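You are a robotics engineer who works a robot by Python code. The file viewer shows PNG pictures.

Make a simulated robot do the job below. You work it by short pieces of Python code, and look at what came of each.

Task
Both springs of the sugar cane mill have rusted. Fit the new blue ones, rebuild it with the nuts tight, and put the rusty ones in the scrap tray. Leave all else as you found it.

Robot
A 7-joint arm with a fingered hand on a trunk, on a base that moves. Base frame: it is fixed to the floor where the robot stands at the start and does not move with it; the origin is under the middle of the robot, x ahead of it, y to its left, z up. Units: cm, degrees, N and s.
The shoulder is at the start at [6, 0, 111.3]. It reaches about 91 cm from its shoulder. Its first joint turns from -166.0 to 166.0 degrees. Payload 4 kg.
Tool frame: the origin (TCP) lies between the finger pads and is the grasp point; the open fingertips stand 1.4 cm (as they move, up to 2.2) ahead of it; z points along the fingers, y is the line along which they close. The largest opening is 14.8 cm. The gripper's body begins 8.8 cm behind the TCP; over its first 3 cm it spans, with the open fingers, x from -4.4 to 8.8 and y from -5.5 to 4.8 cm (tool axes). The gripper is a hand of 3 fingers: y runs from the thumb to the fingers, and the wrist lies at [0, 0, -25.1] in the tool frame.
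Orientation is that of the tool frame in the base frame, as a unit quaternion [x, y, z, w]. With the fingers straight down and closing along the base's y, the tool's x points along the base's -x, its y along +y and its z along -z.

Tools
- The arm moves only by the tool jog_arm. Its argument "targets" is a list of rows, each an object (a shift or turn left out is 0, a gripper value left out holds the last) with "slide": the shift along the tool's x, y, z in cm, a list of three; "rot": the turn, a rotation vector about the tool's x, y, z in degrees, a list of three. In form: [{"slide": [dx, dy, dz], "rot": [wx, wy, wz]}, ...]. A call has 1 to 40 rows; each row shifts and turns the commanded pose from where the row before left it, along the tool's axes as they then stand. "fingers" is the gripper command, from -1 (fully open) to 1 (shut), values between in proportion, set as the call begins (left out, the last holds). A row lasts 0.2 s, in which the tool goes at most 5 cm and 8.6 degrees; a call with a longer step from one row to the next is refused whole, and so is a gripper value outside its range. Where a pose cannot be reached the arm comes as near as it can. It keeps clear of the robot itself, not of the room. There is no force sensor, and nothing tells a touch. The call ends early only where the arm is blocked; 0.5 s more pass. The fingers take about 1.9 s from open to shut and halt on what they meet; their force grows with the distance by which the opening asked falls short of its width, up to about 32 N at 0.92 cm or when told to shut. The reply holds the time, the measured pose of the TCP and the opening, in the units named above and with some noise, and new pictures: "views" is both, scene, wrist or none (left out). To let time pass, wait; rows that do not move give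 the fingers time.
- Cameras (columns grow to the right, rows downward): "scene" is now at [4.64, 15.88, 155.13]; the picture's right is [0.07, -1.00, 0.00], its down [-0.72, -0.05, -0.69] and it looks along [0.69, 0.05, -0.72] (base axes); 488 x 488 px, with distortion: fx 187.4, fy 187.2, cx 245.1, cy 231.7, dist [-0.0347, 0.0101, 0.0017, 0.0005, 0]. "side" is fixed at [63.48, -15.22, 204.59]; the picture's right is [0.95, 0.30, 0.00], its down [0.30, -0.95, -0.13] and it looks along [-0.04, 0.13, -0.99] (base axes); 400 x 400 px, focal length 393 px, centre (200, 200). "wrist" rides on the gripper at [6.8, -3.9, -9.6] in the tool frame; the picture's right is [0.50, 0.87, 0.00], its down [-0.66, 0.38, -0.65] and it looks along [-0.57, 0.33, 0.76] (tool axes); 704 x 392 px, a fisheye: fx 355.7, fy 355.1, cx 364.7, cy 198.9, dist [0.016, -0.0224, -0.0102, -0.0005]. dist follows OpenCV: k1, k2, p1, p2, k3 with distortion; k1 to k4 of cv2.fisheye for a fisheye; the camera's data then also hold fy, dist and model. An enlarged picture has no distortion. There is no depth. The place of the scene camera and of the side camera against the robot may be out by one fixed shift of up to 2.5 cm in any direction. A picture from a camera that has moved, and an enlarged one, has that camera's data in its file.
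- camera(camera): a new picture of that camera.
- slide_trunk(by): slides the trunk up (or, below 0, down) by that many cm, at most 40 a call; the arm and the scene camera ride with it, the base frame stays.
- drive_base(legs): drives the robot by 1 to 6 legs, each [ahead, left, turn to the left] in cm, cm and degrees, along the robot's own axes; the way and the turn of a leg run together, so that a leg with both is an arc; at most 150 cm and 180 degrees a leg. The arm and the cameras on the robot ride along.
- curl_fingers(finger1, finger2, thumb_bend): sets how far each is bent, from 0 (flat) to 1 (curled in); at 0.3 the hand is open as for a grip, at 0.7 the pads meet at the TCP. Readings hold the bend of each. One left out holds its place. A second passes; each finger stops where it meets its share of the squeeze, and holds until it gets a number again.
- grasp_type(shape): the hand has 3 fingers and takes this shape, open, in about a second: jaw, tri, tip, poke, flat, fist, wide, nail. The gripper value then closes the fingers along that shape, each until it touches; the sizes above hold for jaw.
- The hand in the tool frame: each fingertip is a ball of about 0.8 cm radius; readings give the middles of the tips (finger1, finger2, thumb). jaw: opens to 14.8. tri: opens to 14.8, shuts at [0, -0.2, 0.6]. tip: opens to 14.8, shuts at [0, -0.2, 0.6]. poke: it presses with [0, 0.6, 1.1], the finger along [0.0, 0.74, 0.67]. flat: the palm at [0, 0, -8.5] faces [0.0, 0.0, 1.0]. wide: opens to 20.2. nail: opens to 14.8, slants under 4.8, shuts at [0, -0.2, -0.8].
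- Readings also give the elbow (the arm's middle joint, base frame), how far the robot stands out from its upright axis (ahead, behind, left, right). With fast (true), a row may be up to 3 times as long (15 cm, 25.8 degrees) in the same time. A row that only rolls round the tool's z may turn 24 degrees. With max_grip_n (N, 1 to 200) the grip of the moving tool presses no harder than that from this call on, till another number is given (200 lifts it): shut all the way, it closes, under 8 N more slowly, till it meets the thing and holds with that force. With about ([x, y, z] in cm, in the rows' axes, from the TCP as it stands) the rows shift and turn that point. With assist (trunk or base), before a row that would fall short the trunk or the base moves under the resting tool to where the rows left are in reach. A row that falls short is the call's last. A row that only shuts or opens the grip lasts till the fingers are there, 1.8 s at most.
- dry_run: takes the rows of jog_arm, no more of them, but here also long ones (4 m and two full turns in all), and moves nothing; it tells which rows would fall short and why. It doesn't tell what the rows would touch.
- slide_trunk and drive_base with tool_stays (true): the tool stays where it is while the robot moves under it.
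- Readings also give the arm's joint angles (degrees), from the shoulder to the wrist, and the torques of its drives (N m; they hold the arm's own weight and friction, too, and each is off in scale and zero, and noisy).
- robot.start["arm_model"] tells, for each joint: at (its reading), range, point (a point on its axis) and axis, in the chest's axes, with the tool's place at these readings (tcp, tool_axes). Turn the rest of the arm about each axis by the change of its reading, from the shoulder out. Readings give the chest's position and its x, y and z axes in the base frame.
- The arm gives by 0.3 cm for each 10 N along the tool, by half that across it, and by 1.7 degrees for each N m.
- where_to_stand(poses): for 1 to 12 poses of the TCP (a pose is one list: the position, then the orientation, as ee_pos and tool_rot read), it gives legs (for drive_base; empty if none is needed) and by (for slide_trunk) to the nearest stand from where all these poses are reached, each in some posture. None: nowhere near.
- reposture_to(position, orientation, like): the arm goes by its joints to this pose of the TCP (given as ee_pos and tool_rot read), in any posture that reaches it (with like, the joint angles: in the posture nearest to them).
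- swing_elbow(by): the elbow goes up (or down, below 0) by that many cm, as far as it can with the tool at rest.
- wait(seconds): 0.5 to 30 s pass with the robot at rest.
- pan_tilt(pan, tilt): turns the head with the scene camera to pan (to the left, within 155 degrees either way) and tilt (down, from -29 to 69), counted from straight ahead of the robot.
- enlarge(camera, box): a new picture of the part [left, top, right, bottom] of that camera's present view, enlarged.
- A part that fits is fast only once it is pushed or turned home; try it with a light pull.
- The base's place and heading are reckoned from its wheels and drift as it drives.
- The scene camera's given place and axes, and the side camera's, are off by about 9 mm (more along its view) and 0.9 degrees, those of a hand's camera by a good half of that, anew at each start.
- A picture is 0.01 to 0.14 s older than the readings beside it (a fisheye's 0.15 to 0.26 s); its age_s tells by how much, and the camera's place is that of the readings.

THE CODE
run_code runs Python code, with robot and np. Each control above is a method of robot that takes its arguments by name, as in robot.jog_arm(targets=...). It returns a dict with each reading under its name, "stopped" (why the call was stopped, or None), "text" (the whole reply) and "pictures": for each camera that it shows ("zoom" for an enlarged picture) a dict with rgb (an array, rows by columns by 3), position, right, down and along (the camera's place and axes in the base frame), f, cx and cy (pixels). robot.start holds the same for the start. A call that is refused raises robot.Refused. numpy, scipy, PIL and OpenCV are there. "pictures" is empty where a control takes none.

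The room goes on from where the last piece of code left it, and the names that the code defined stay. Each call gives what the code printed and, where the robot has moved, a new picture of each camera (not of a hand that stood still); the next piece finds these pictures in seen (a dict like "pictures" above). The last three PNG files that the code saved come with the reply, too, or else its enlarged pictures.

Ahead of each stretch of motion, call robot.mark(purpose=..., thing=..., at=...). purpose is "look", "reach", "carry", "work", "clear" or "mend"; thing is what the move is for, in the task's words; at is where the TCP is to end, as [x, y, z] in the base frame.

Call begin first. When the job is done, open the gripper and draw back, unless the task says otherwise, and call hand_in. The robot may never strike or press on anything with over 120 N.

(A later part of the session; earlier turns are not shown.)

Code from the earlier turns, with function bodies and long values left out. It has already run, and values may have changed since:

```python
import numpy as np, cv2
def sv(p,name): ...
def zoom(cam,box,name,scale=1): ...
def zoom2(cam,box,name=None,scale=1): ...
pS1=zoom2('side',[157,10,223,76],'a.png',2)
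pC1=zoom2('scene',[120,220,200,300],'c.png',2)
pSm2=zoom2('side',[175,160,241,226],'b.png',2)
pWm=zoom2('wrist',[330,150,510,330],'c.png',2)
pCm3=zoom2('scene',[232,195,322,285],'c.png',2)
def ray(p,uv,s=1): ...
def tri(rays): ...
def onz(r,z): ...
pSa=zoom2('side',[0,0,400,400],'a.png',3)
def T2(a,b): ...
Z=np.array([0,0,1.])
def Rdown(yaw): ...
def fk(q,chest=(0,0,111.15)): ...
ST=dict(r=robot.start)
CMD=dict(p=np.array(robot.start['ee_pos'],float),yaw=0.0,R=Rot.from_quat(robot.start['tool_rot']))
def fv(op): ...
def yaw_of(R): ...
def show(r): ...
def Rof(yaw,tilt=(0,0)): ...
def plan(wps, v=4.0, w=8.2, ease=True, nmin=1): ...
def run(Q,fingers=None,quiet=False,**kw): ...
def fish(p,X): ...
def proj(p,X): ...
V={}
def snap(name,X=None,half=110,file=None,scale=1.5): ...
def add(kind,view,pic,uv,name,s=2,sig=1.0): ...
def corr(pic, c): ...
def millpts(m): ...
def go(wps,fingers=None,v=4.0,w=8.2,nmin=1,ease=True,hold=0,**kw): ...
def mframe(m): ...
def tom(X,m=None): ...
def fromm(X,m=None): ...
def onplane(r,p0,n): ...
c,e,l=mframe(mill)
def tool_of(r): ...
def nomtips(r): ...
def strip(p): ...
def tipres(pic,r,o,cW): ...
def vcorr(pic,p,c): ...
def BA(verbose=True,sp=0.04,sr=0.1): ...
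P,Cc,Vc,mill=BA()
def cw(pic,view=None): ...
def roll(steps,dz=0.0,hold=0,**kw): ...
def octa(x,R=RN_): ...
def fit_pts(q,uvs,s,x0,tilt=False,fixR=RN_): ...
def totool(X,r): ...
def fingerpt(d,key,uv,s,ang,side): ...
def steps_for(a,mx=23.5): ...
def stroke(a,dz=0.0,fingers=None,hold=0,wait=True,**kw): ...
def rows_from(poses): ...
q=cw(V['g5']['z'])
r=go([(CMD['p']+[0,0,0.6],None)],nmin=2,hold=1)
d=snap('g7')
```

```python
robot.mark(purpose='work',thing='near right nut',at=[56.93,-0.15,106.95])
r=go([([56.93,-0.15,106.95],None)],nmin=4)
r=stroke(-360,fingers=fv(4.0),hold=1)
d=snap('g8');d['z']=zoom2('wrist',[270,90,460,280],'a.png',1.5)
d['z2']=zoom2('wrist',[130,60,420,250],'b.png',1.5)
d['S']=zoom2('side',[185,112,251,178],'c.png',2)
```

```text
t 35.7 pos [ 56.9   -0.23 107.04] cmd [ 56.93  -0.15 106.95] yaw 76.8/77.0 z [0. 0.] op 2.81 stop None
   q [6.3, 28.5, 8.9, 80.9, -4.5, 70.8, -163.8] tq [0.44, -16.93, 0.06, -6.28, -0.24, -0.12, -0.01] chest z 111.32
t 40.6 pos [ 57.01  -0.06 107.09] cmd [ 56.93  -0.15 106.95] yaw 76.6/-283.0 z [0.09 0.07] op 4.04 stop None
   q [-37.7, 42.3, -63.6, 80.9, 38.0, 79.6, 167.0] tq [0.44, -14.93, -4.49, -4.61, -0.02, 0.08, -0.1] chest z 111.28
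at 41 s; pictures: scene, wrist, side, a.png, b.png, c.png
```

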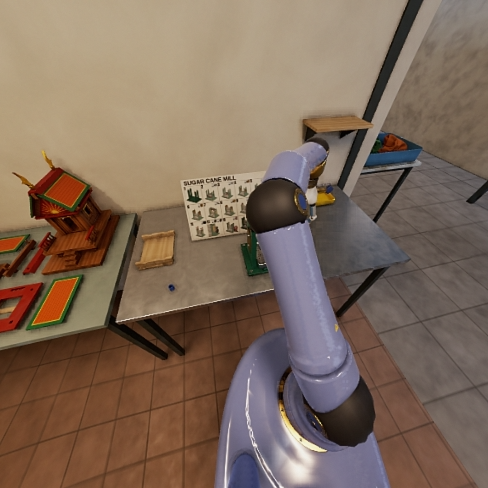

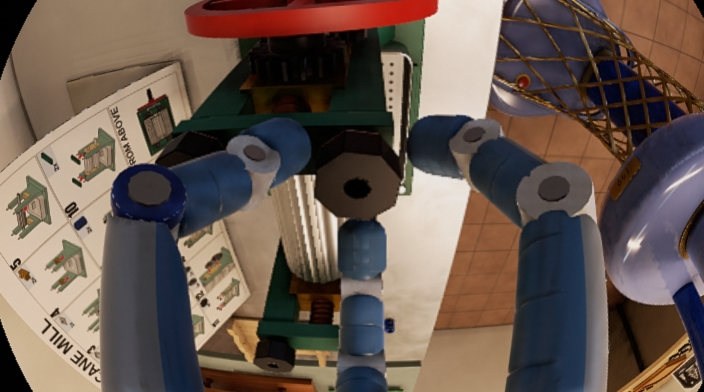

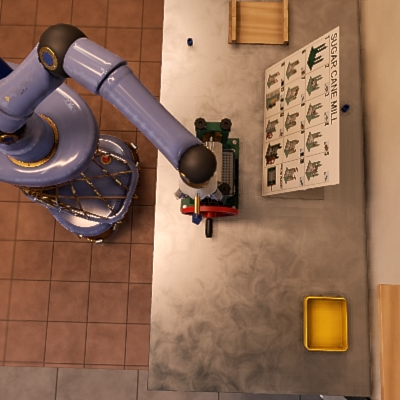

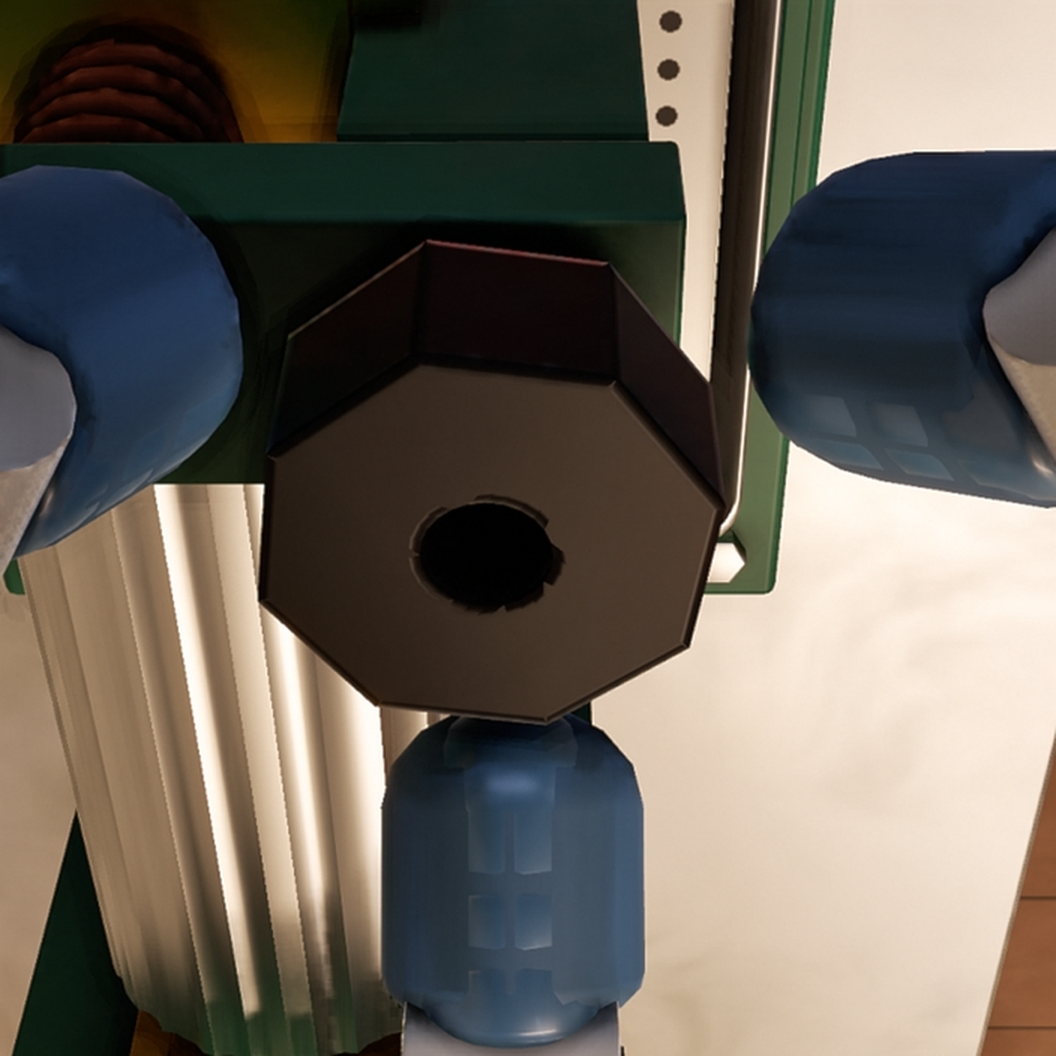

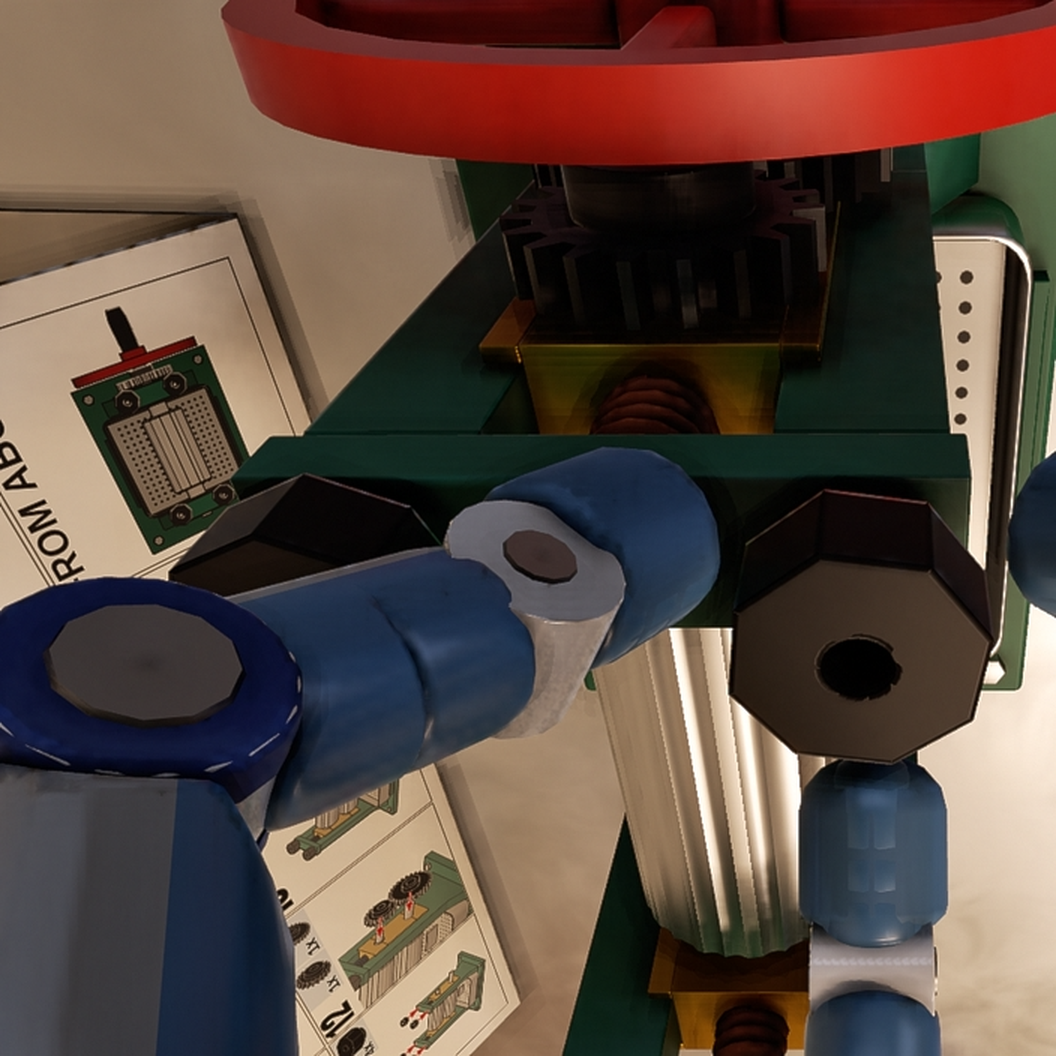

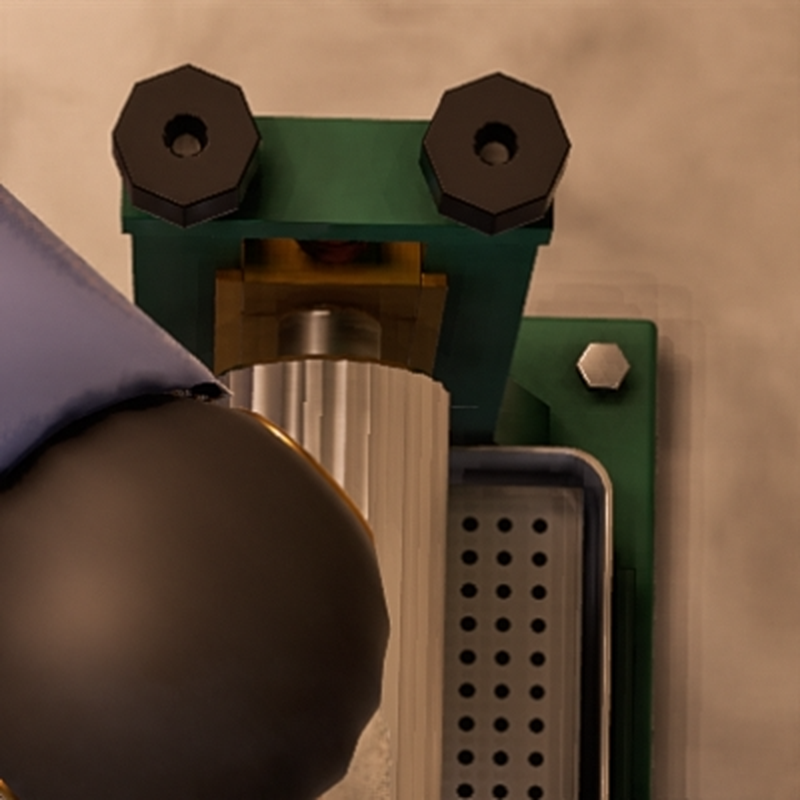

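```python
q=cw(V['g8']['z']);print(tri([ray(q,(487,553),1.5),(P['RN'],Z)]))
turns=(315+335+360)/360
def brief(r): print('t',r['time_s'],'z',r['ee_pos'][2],'cmd %.2f'%CMD['p'][2],'xy',r['ee_pos'][:2],'J7',r['joint angles'][6],'tq',r['joint torques'],'op',r['opening'],r['stopped'])
r=stroke(360,dz=0.38,fingers=1.0,quiet=True);turns+=1;brief(r)
for k in range(2):
    if r['joint torques'][3]>-6.8 or r['stopped']: break
    h=106.53+0.15*turns
    r=stroke(-360,dz=h-0.2-CMD['p'][2],fingers=fv(4.0),quiet=True)
    r=stroke(360,dz=0.15+0.28,fingers=1.0,quiet=True);turns+=1;print(turns);brief(r)
d=snap('g9');d['z']=zoom2('wrist',[270,90,460,280],'a.png',1.5)
```

```text
(array([ 56.95,  -0.25, 106.79]), array([0., 0.]))
t 45.1 z 107.07 cmd 107.33 xy [57.15, 0.02] J7 -163.7 tq [1.4, -19.02, -0.33, -6.9, -0.35, 0.2, -0.1] op 2.67 None
4.805555555555555
t 54.5 z 107.5 cmd 107.33 xy [56.91, -0.14] J7 -163.5 tq [0.24, -15.49, 0.75, -4.96, 0.13, -0.02, -0.07] op 2.7 None
at 54 s; pictures: scene, wrist, side, a.png
```

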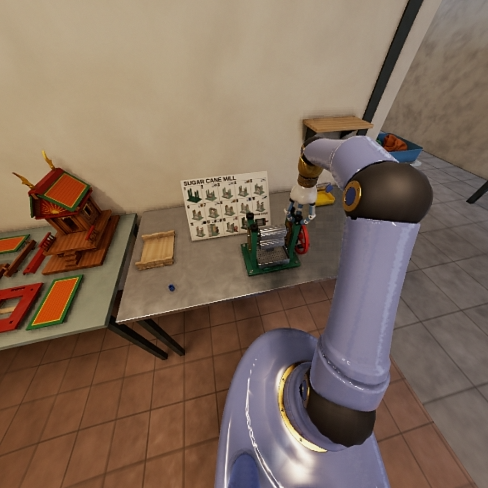

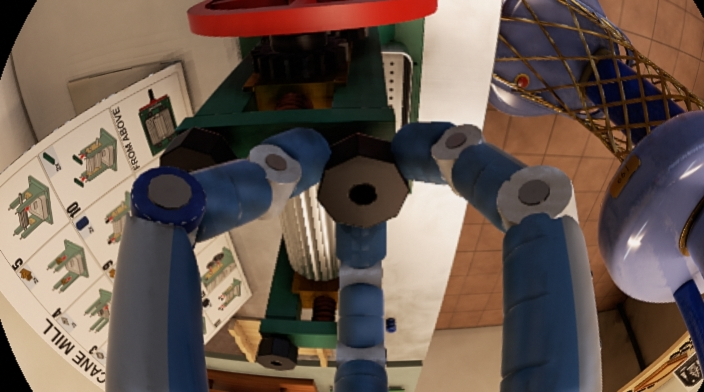

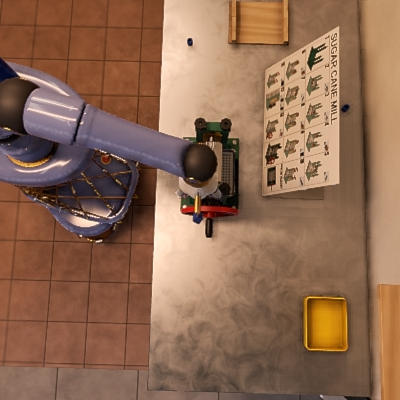

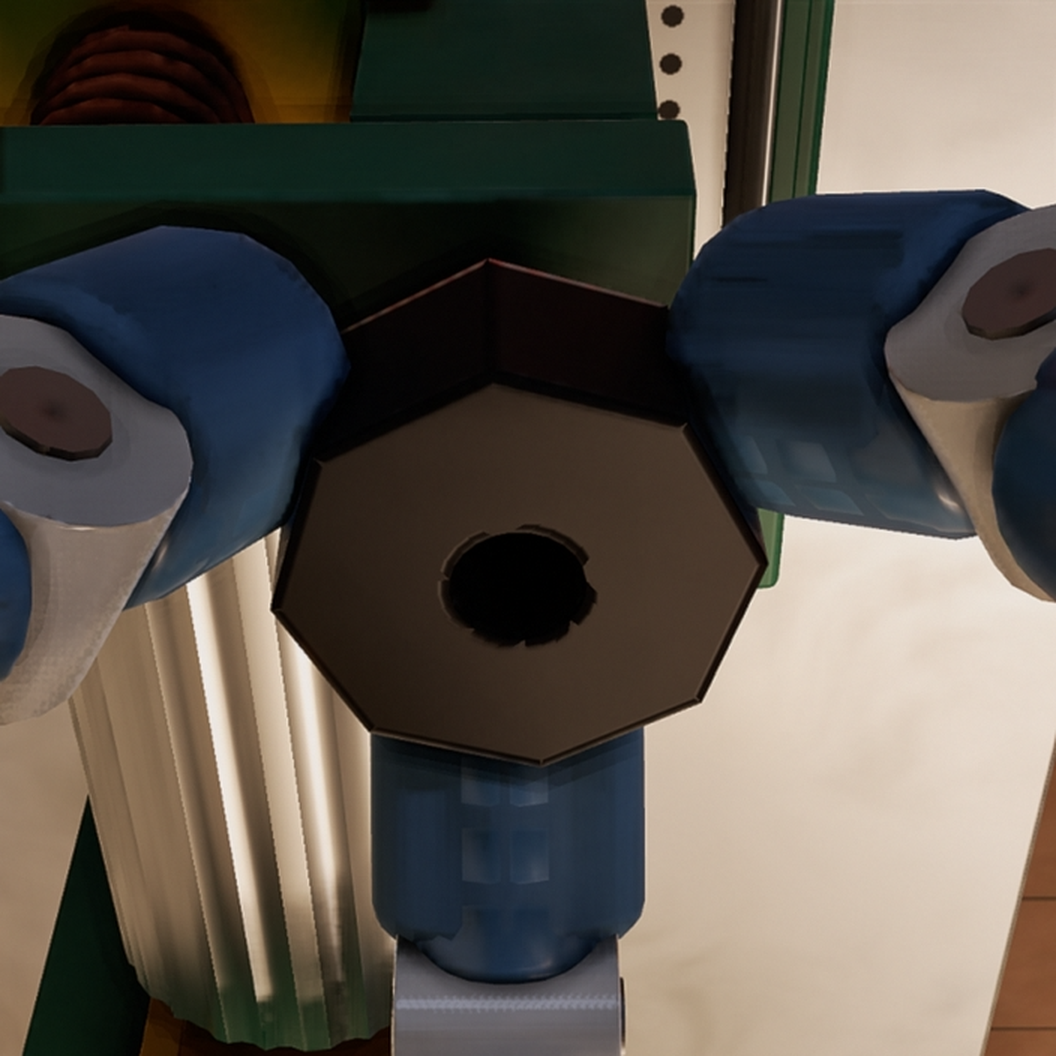

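```python
cC=lambda p: corr(p,Cc['C']); cS=lambda p: corr(p,Cc['S'])
X,e_=tri([ray(cw(pWm,'v0'),(1127,150),2),ray(cw(V['v2']['zL'],'v2'),(986,587),2),ray(cw(V['v3']['z'],'v3'),(637,1025),2),ray(cC(pCm3),(177,864),2)]);print(X,e_,tom(X))
print(tri([ray(cw(pWm,'v0'),(1118,122),2),(X,Z)]),tri([ray(cC(pCm3),(181,879),2),(X,Z)]))
print('s1 bottom',tri([ray(cC(pC1),(639,833),2),(P['s1'],Z)]),tri([ray(cS(pS1),(401,409),2),(P['s1'],Z)]))
print('handle tip',tom(tri([ray(cS(pSa),(626,711),3),ray(cC(pCm3),(836,538),2)])[0]))
print('edge',tom(onz(ray(cS(pSa),(470,600),3),81.7)),tom(onz(ray(cS(pSa),(455,900),3),81.7)),tom(onz(ray(cS(pSa),(487,150),3),81.7)))
print('wheel',tom(onplane(ray(cw(V['g8']['z2']),(620,62),1.5),fromm([0,-14.5,0]),l)), tom(onz(ray(cS(pSm2),(425,625),2),102)),tom(onz(ray(cS(pSm2),(425,562),2),102)))
r=go([(CMD['p']+[0,0,2.0],None)],v=0.8,hold=1)
d=snap('g10');d['z']=zoom2('wrist',[270,60,460,250],'a.png',1.5)
```

```text
[45.8  17.86 82.97] [0.08 0.04 0.12 0.1 ] [-8.94 11.96 82.97]
(array([45.78, 17.87, 81.86]), array([0.02, 0.02])) (array([45.8 , 17.83, 81.82]), array([0.03, 0.03]))
s1 bottom (array([37.74, 49.5 , 81.86]), array([0.08, 0.08])) (array([37.79, 49.45, 81.98]), array([0., 0.]))
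handle tip [ -0.29 -19.94  84.78]
edge [-16.84  -8.41  81.7 ] [-17.08 -39.32  81.7 ] [-17.07  42.31  81.7 ]
wheel [ -1.14 -14.5  105.08] [ -0.17 -13.99 102.  ] [ -0.2  -12.61 102.  ]
t 55.6 pos [ 57.    -0.28 109.32] cmd [ 56.93  -0.15 109.33] yaw 76.8/77.0 z [0.09 0.07] op 2.61 stop None
   q [7.3, 27.8, 10.5, 77.9, -5.1, 74.6, -163.5] tq [0.07, -15.7, 0.8, -5.69, 0.08, 0.02, -0.11] chest z 111.4
at 56 s; pictures: scene, wrist, side, a.png
```

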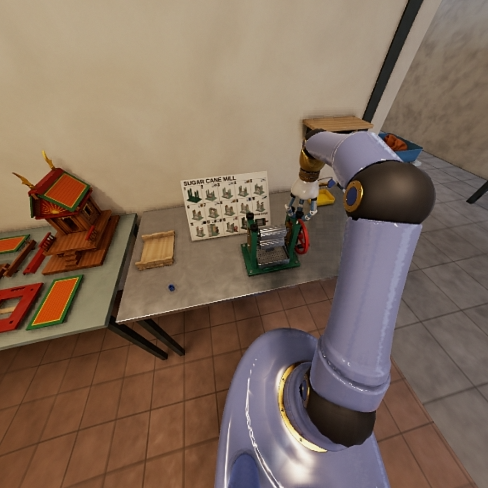

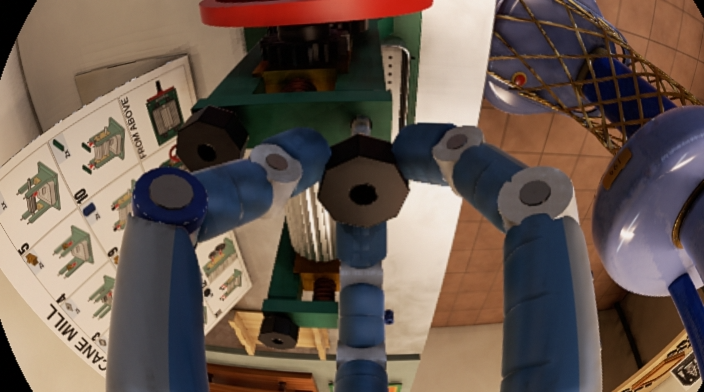

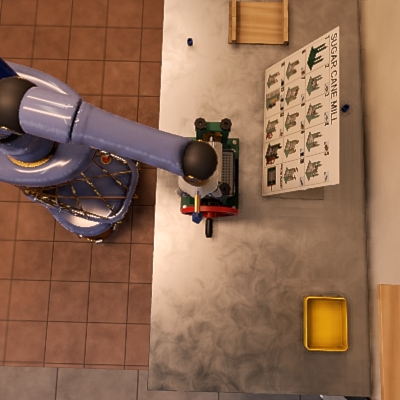

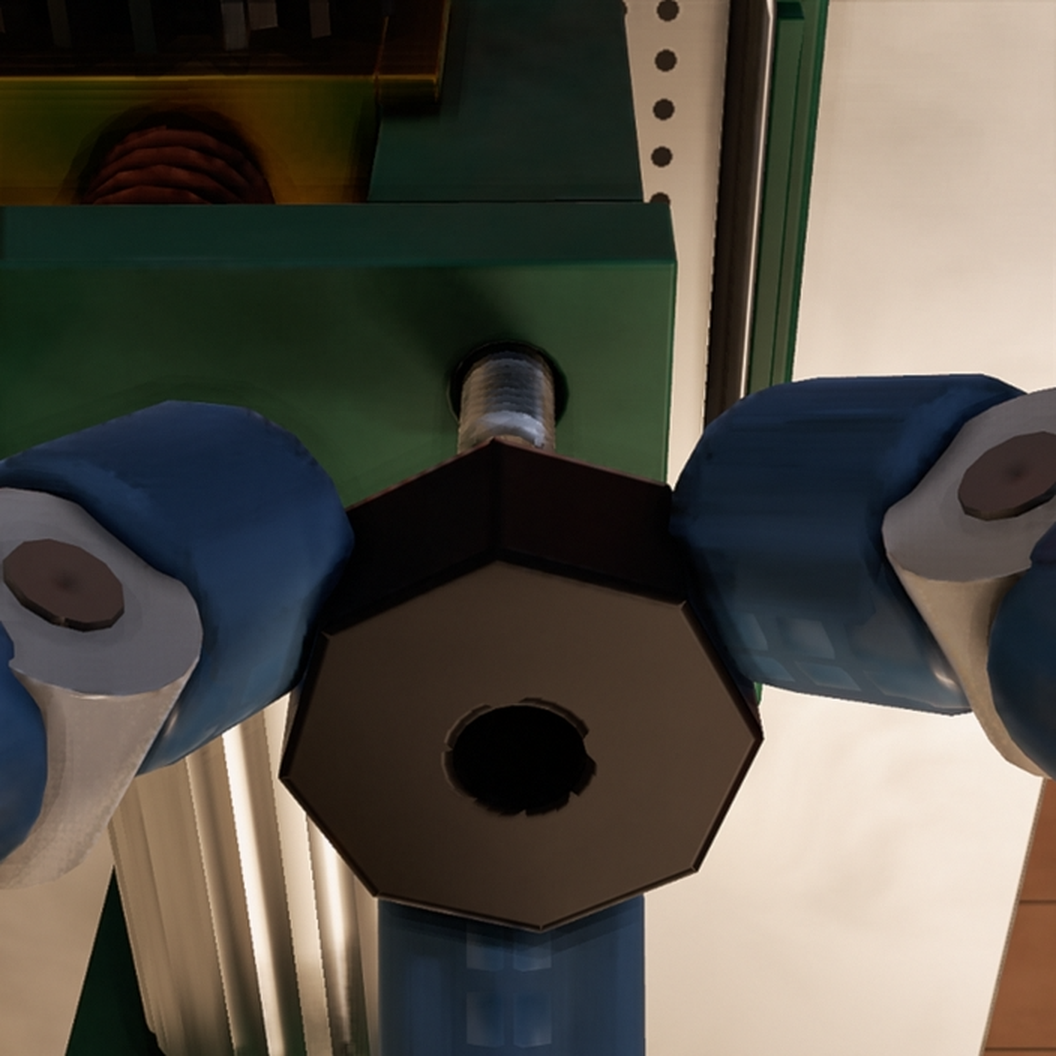

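```python
ZT=81.85
PARK={'RN':fromm([-9,-25,0]),'RF':fromm([-9,-31.5,0])}
pk=PARK['RN'];print(pk)
robot.mark(purpose='carry',thing='near right nut',at=[pk[0],pk[1],83.6])
Q=plan([([56.5,-6,110.5],0),([56.2,-15.5,106],-115),(pk+Z*96,-185),(pk+Z*85.5,-210)],v=4.5,w=17)
print(len(Q));print(robot.dry_run(targets=rows_from([(k[:3],Rof(k[3])) for k in Q]))['text'])
r=run(np.vstack([Q,Q[-1:]]),fast=True)
d=snap('p1');d['z']=zoom2('wrist',[270,90,460,280],'a.png',1.5)
d['zP']=zoom2('wrist',[60,100,660,392],'b.png',2)
d['C']=zoom2('scene',[290,225,350,285],'c.png',2)
```

```text
[ 56.13 -17.63   0.  ]
20
every row is in reach
fingertips at the last pose, as now bent (base frame): [[57.1, -19.5, 84.9], [54.1, -17.7, 85.0], [57.1, -15.9, 85.0]]
t 60.3 pos [ 56.19 -17.44  85.49] cmd [ 56.13 -17.63  85.5 ] yaw 150.0/-210.0 z [-0.06 -0.22] op 2.62 stop None
   q [-7.1, 56.4, -41.1, 86.6, 42.8, 53.4, 72.6] tq [-0.22, -19.15, -4.27, -3.36, 0.08, -0.1, -0.13] chest z 111.18
at 60 s; pictures: scene, wrist, side, a.png, b.png, c.png
```

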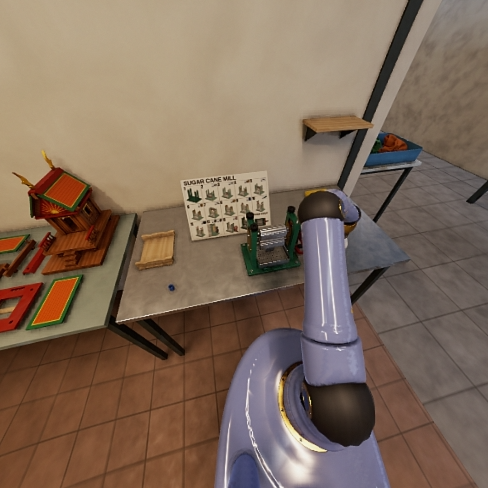

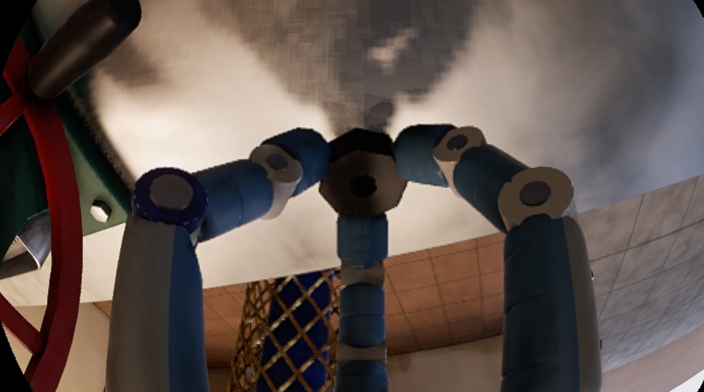

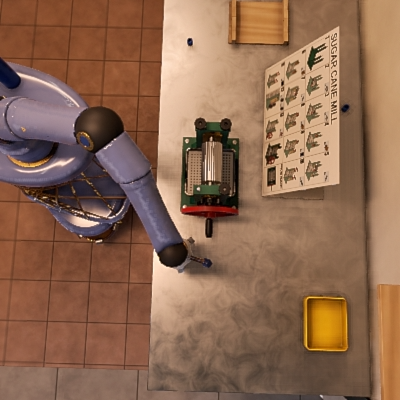

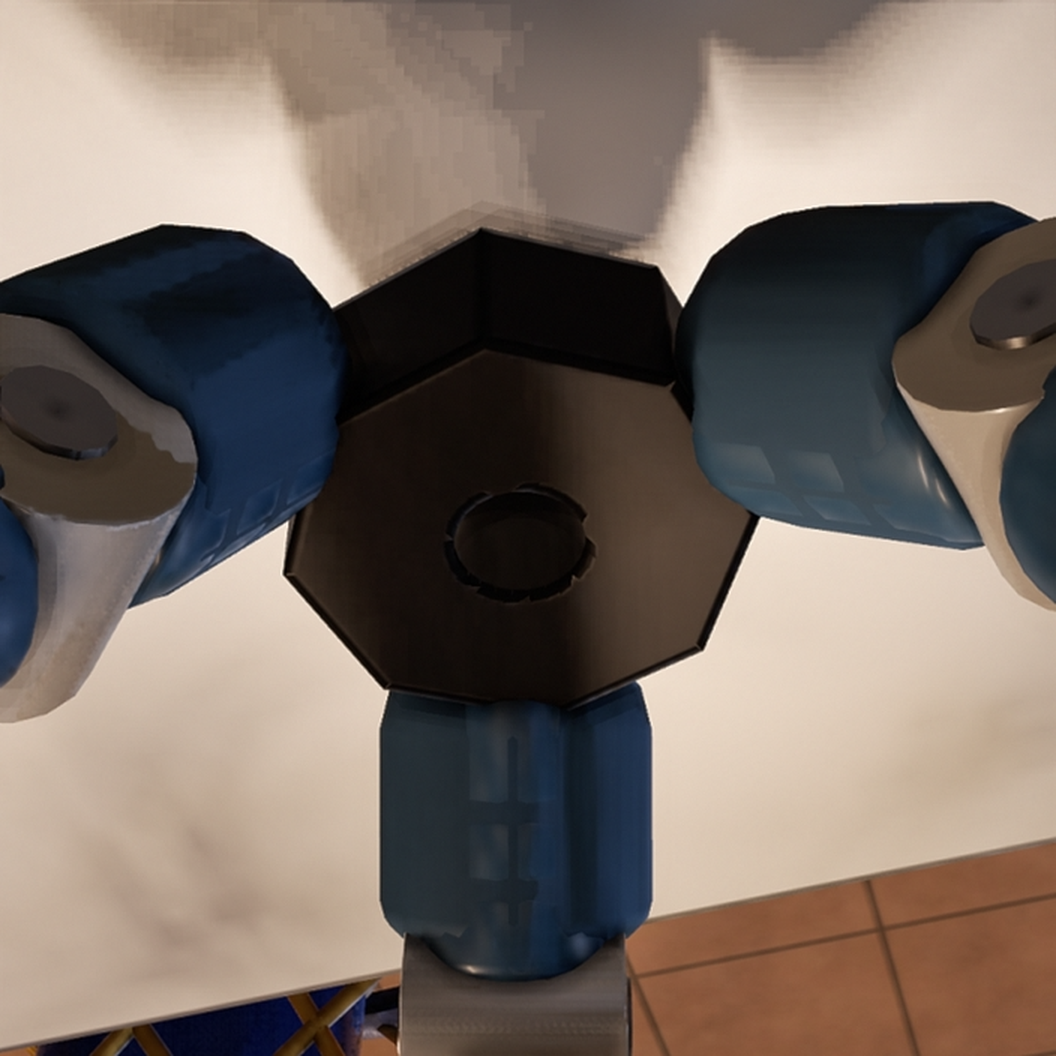

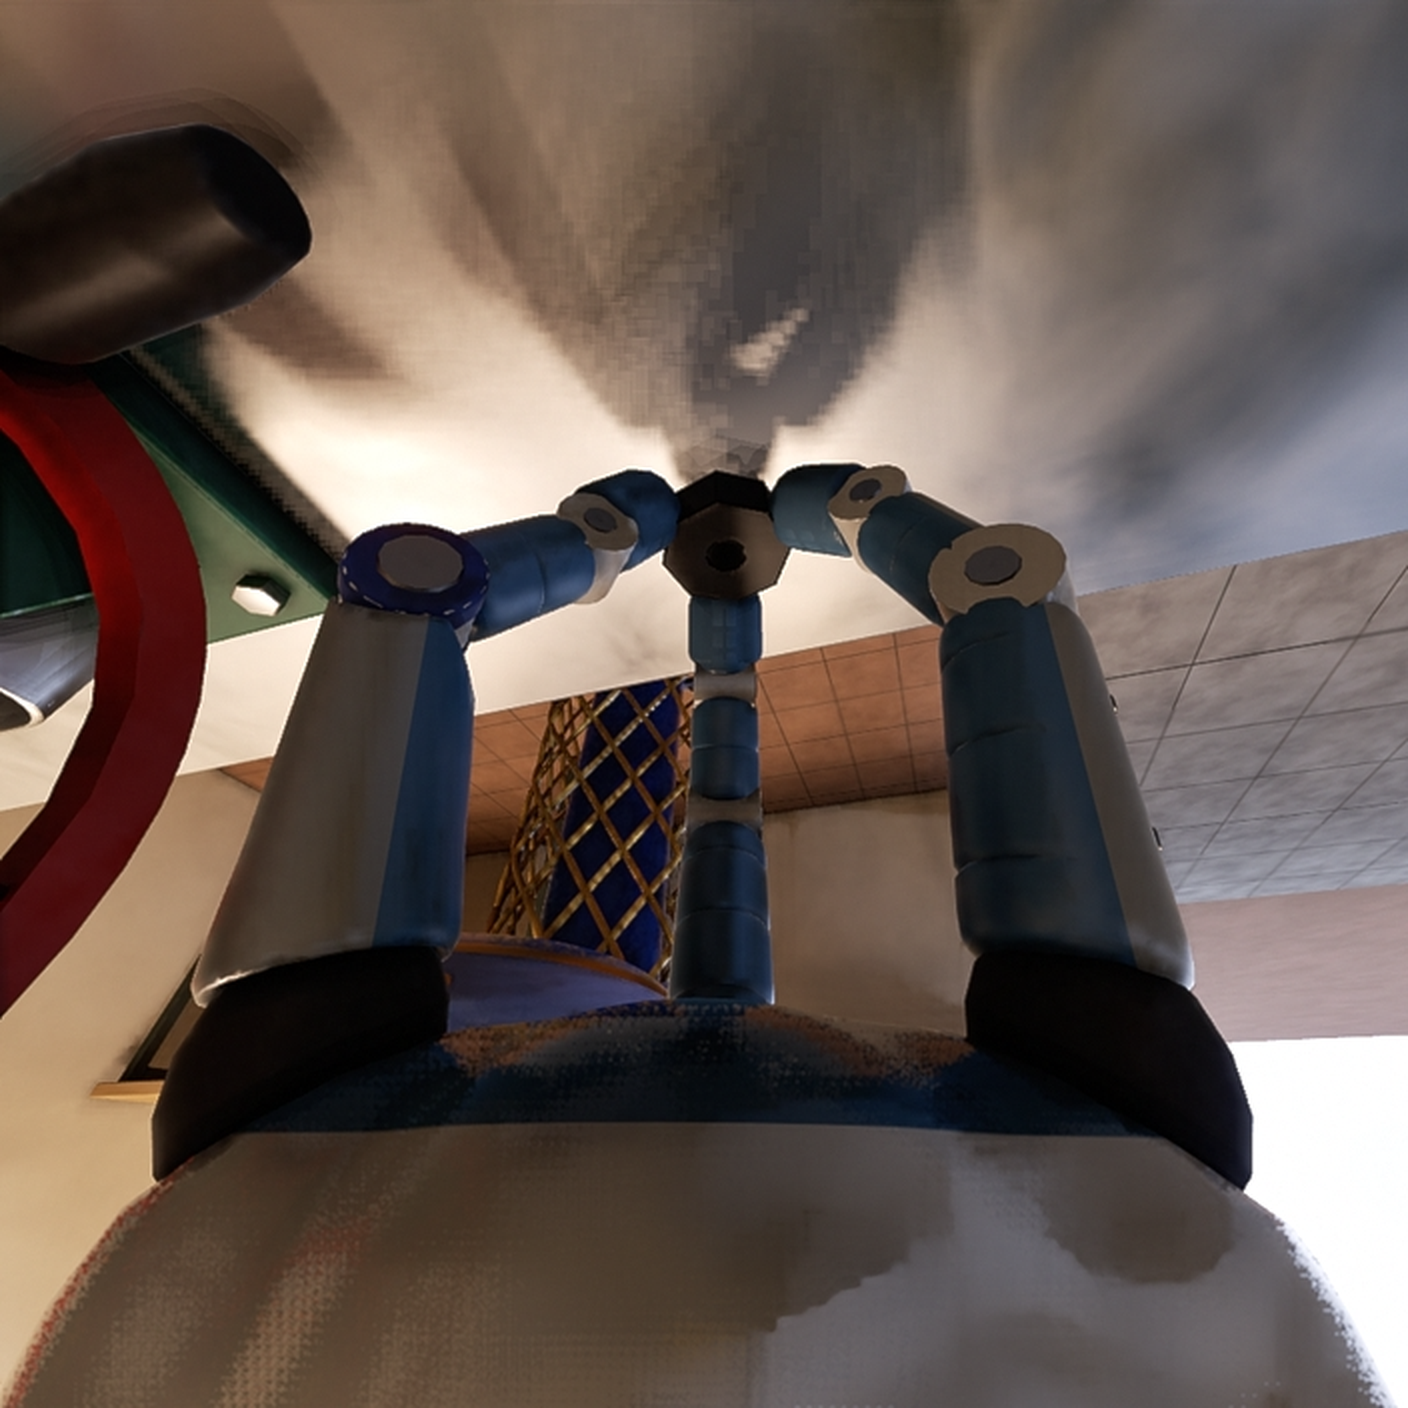

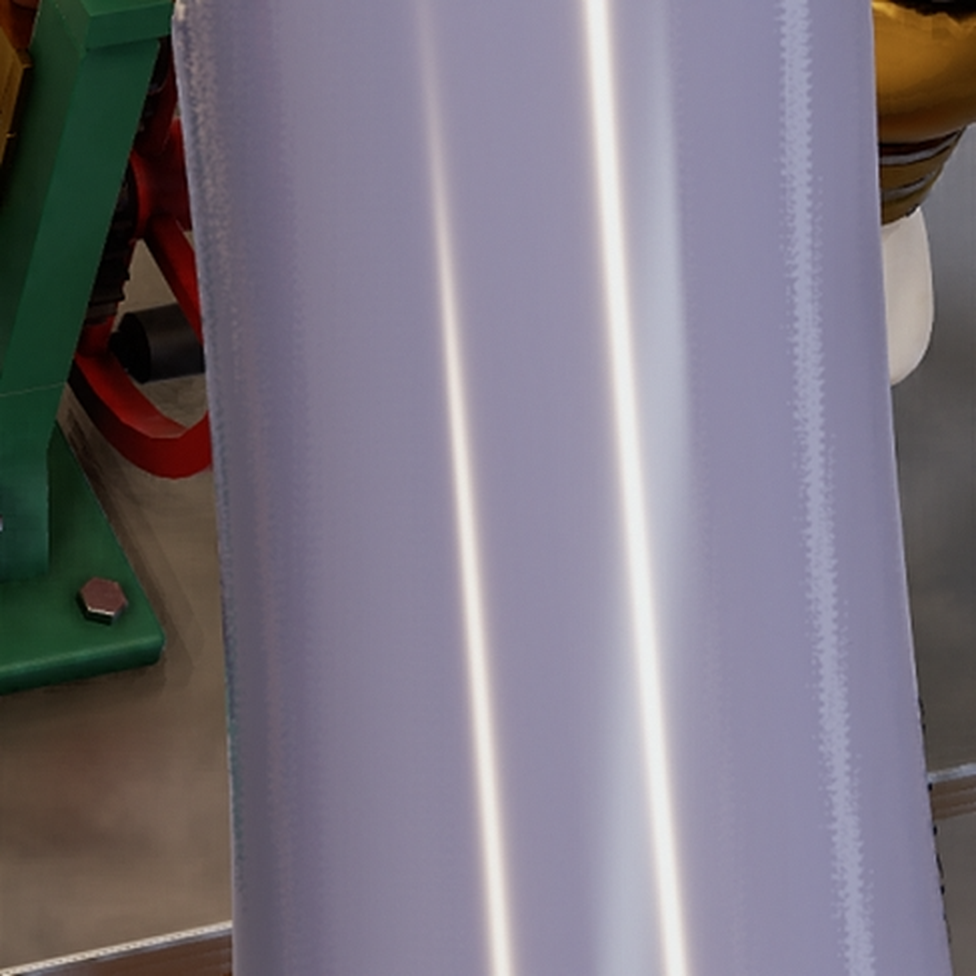

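```python
r=go([(pk+Z*83.75,None)],v=0.8,hold=1)
d=snap('p2');d['z']=zoom2('wrist',[270,90,460,280],'a.png',1.5)
robot.mark(purpose='clear',thing='near right nut',at=[pk[0],pk[1],88])
r=robot.jog_arm(targets=[{}],fingers=fv(4.3));ST['r']=r;show(r)
d=snap('p3');d['z']=zoom2('wrist',[270,90,460,280],'b.png',1.5)
d['zP']=zoom2('wrist',[150,300,420,392],'c.png',2)
q=cw(V['p1']['zP'])
for uv in [(500,935),(560,942),(620,955),(665,985),(488,930),(520,820),(553,702),(545,935),(660,965),(585,700),(680,690)]:
    o,dd=ray(q,uv,2);t=-(o[:2]@dd[:2])/(dd[:2]@dd[:2]);print(uv,'closest to axis',o+t*dd,'at x=20',o+dd*(20-o[0])/dd[0])
```

```text
t 61.6 pos [ 56.14 -17.62  84.13] cmd [ 56.13 -17.63  83.75] yaw 150.1/-210.0 z [ 0.13 -0.39] op 2.66 stop None
   q [-6.6, 57.8, -40.1, 86.6, 43.5, 51.8, 72.0] tq [-0.29, -15.14, -2.71, -2.08, 0.24, -0.06, -0.08] chest z 111.26
t 63.0 pos [ 56.03 -17.52  83.87] cmd [ 56.13 -17.63  83.75] yaw 150.1/-210.0 z [ 0.02 -0.36] op 4.19 stop None
   q [-6.4, 58.0, -40.0, 86.6, 43.7, 51.7, 71.9] tq [-0.06, -18.76, -4.18, -3.43, 0.12, 0.02, -0.07] chest z 111.25
(500, 935) closest to axis [ 2.46  6.3  79.44] at x=20 [20.   -0.54 83.87]
(560, 942) closest to axis [ 0.19  0.67 79.51] at x=20 [20.   -5.03 84.31]
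(620, 955) closest to axis [-1.04 -5.57 80.37] at x=20 [20.   -9.49 85.1 ]
(665, 985) closest to axis [ -1.15 -10.51  82.85] at x=20 [ 20.   -12.84  86.79]
(488, 930) closest to axis [ 3.07  7.43 79.16] at x=20 [20.    0.45 83.56]
(520, 820) closest to axis [ 3.14  7.56 68.21] at x=20 [20.    0.56 75.64]
(553, 702) closest to axis [ 3.34  7.9  51.83] at x=20 [20.    0.87 63.7 ]
(545, 935) closest to axis [ 0.71  2.25 79.02] at x=20 [20.   -3.83 83.89]
(660, 965) closest to axis [-1.18 -9.84 81.2 ] at x=20 [ 20.   -12.38  85.68]
(585, 700) closest to axis [ 1.42  4.08 50.15] at x=20 [20.   -2.39 63.48]
(680, 690) closest to axis [-1.19 -9.43 46.56] at x=20 [ 20.   -12.11  62.32]
at 63 s; pictures: scene, wrist, side, a.png, b.png, c.png
```

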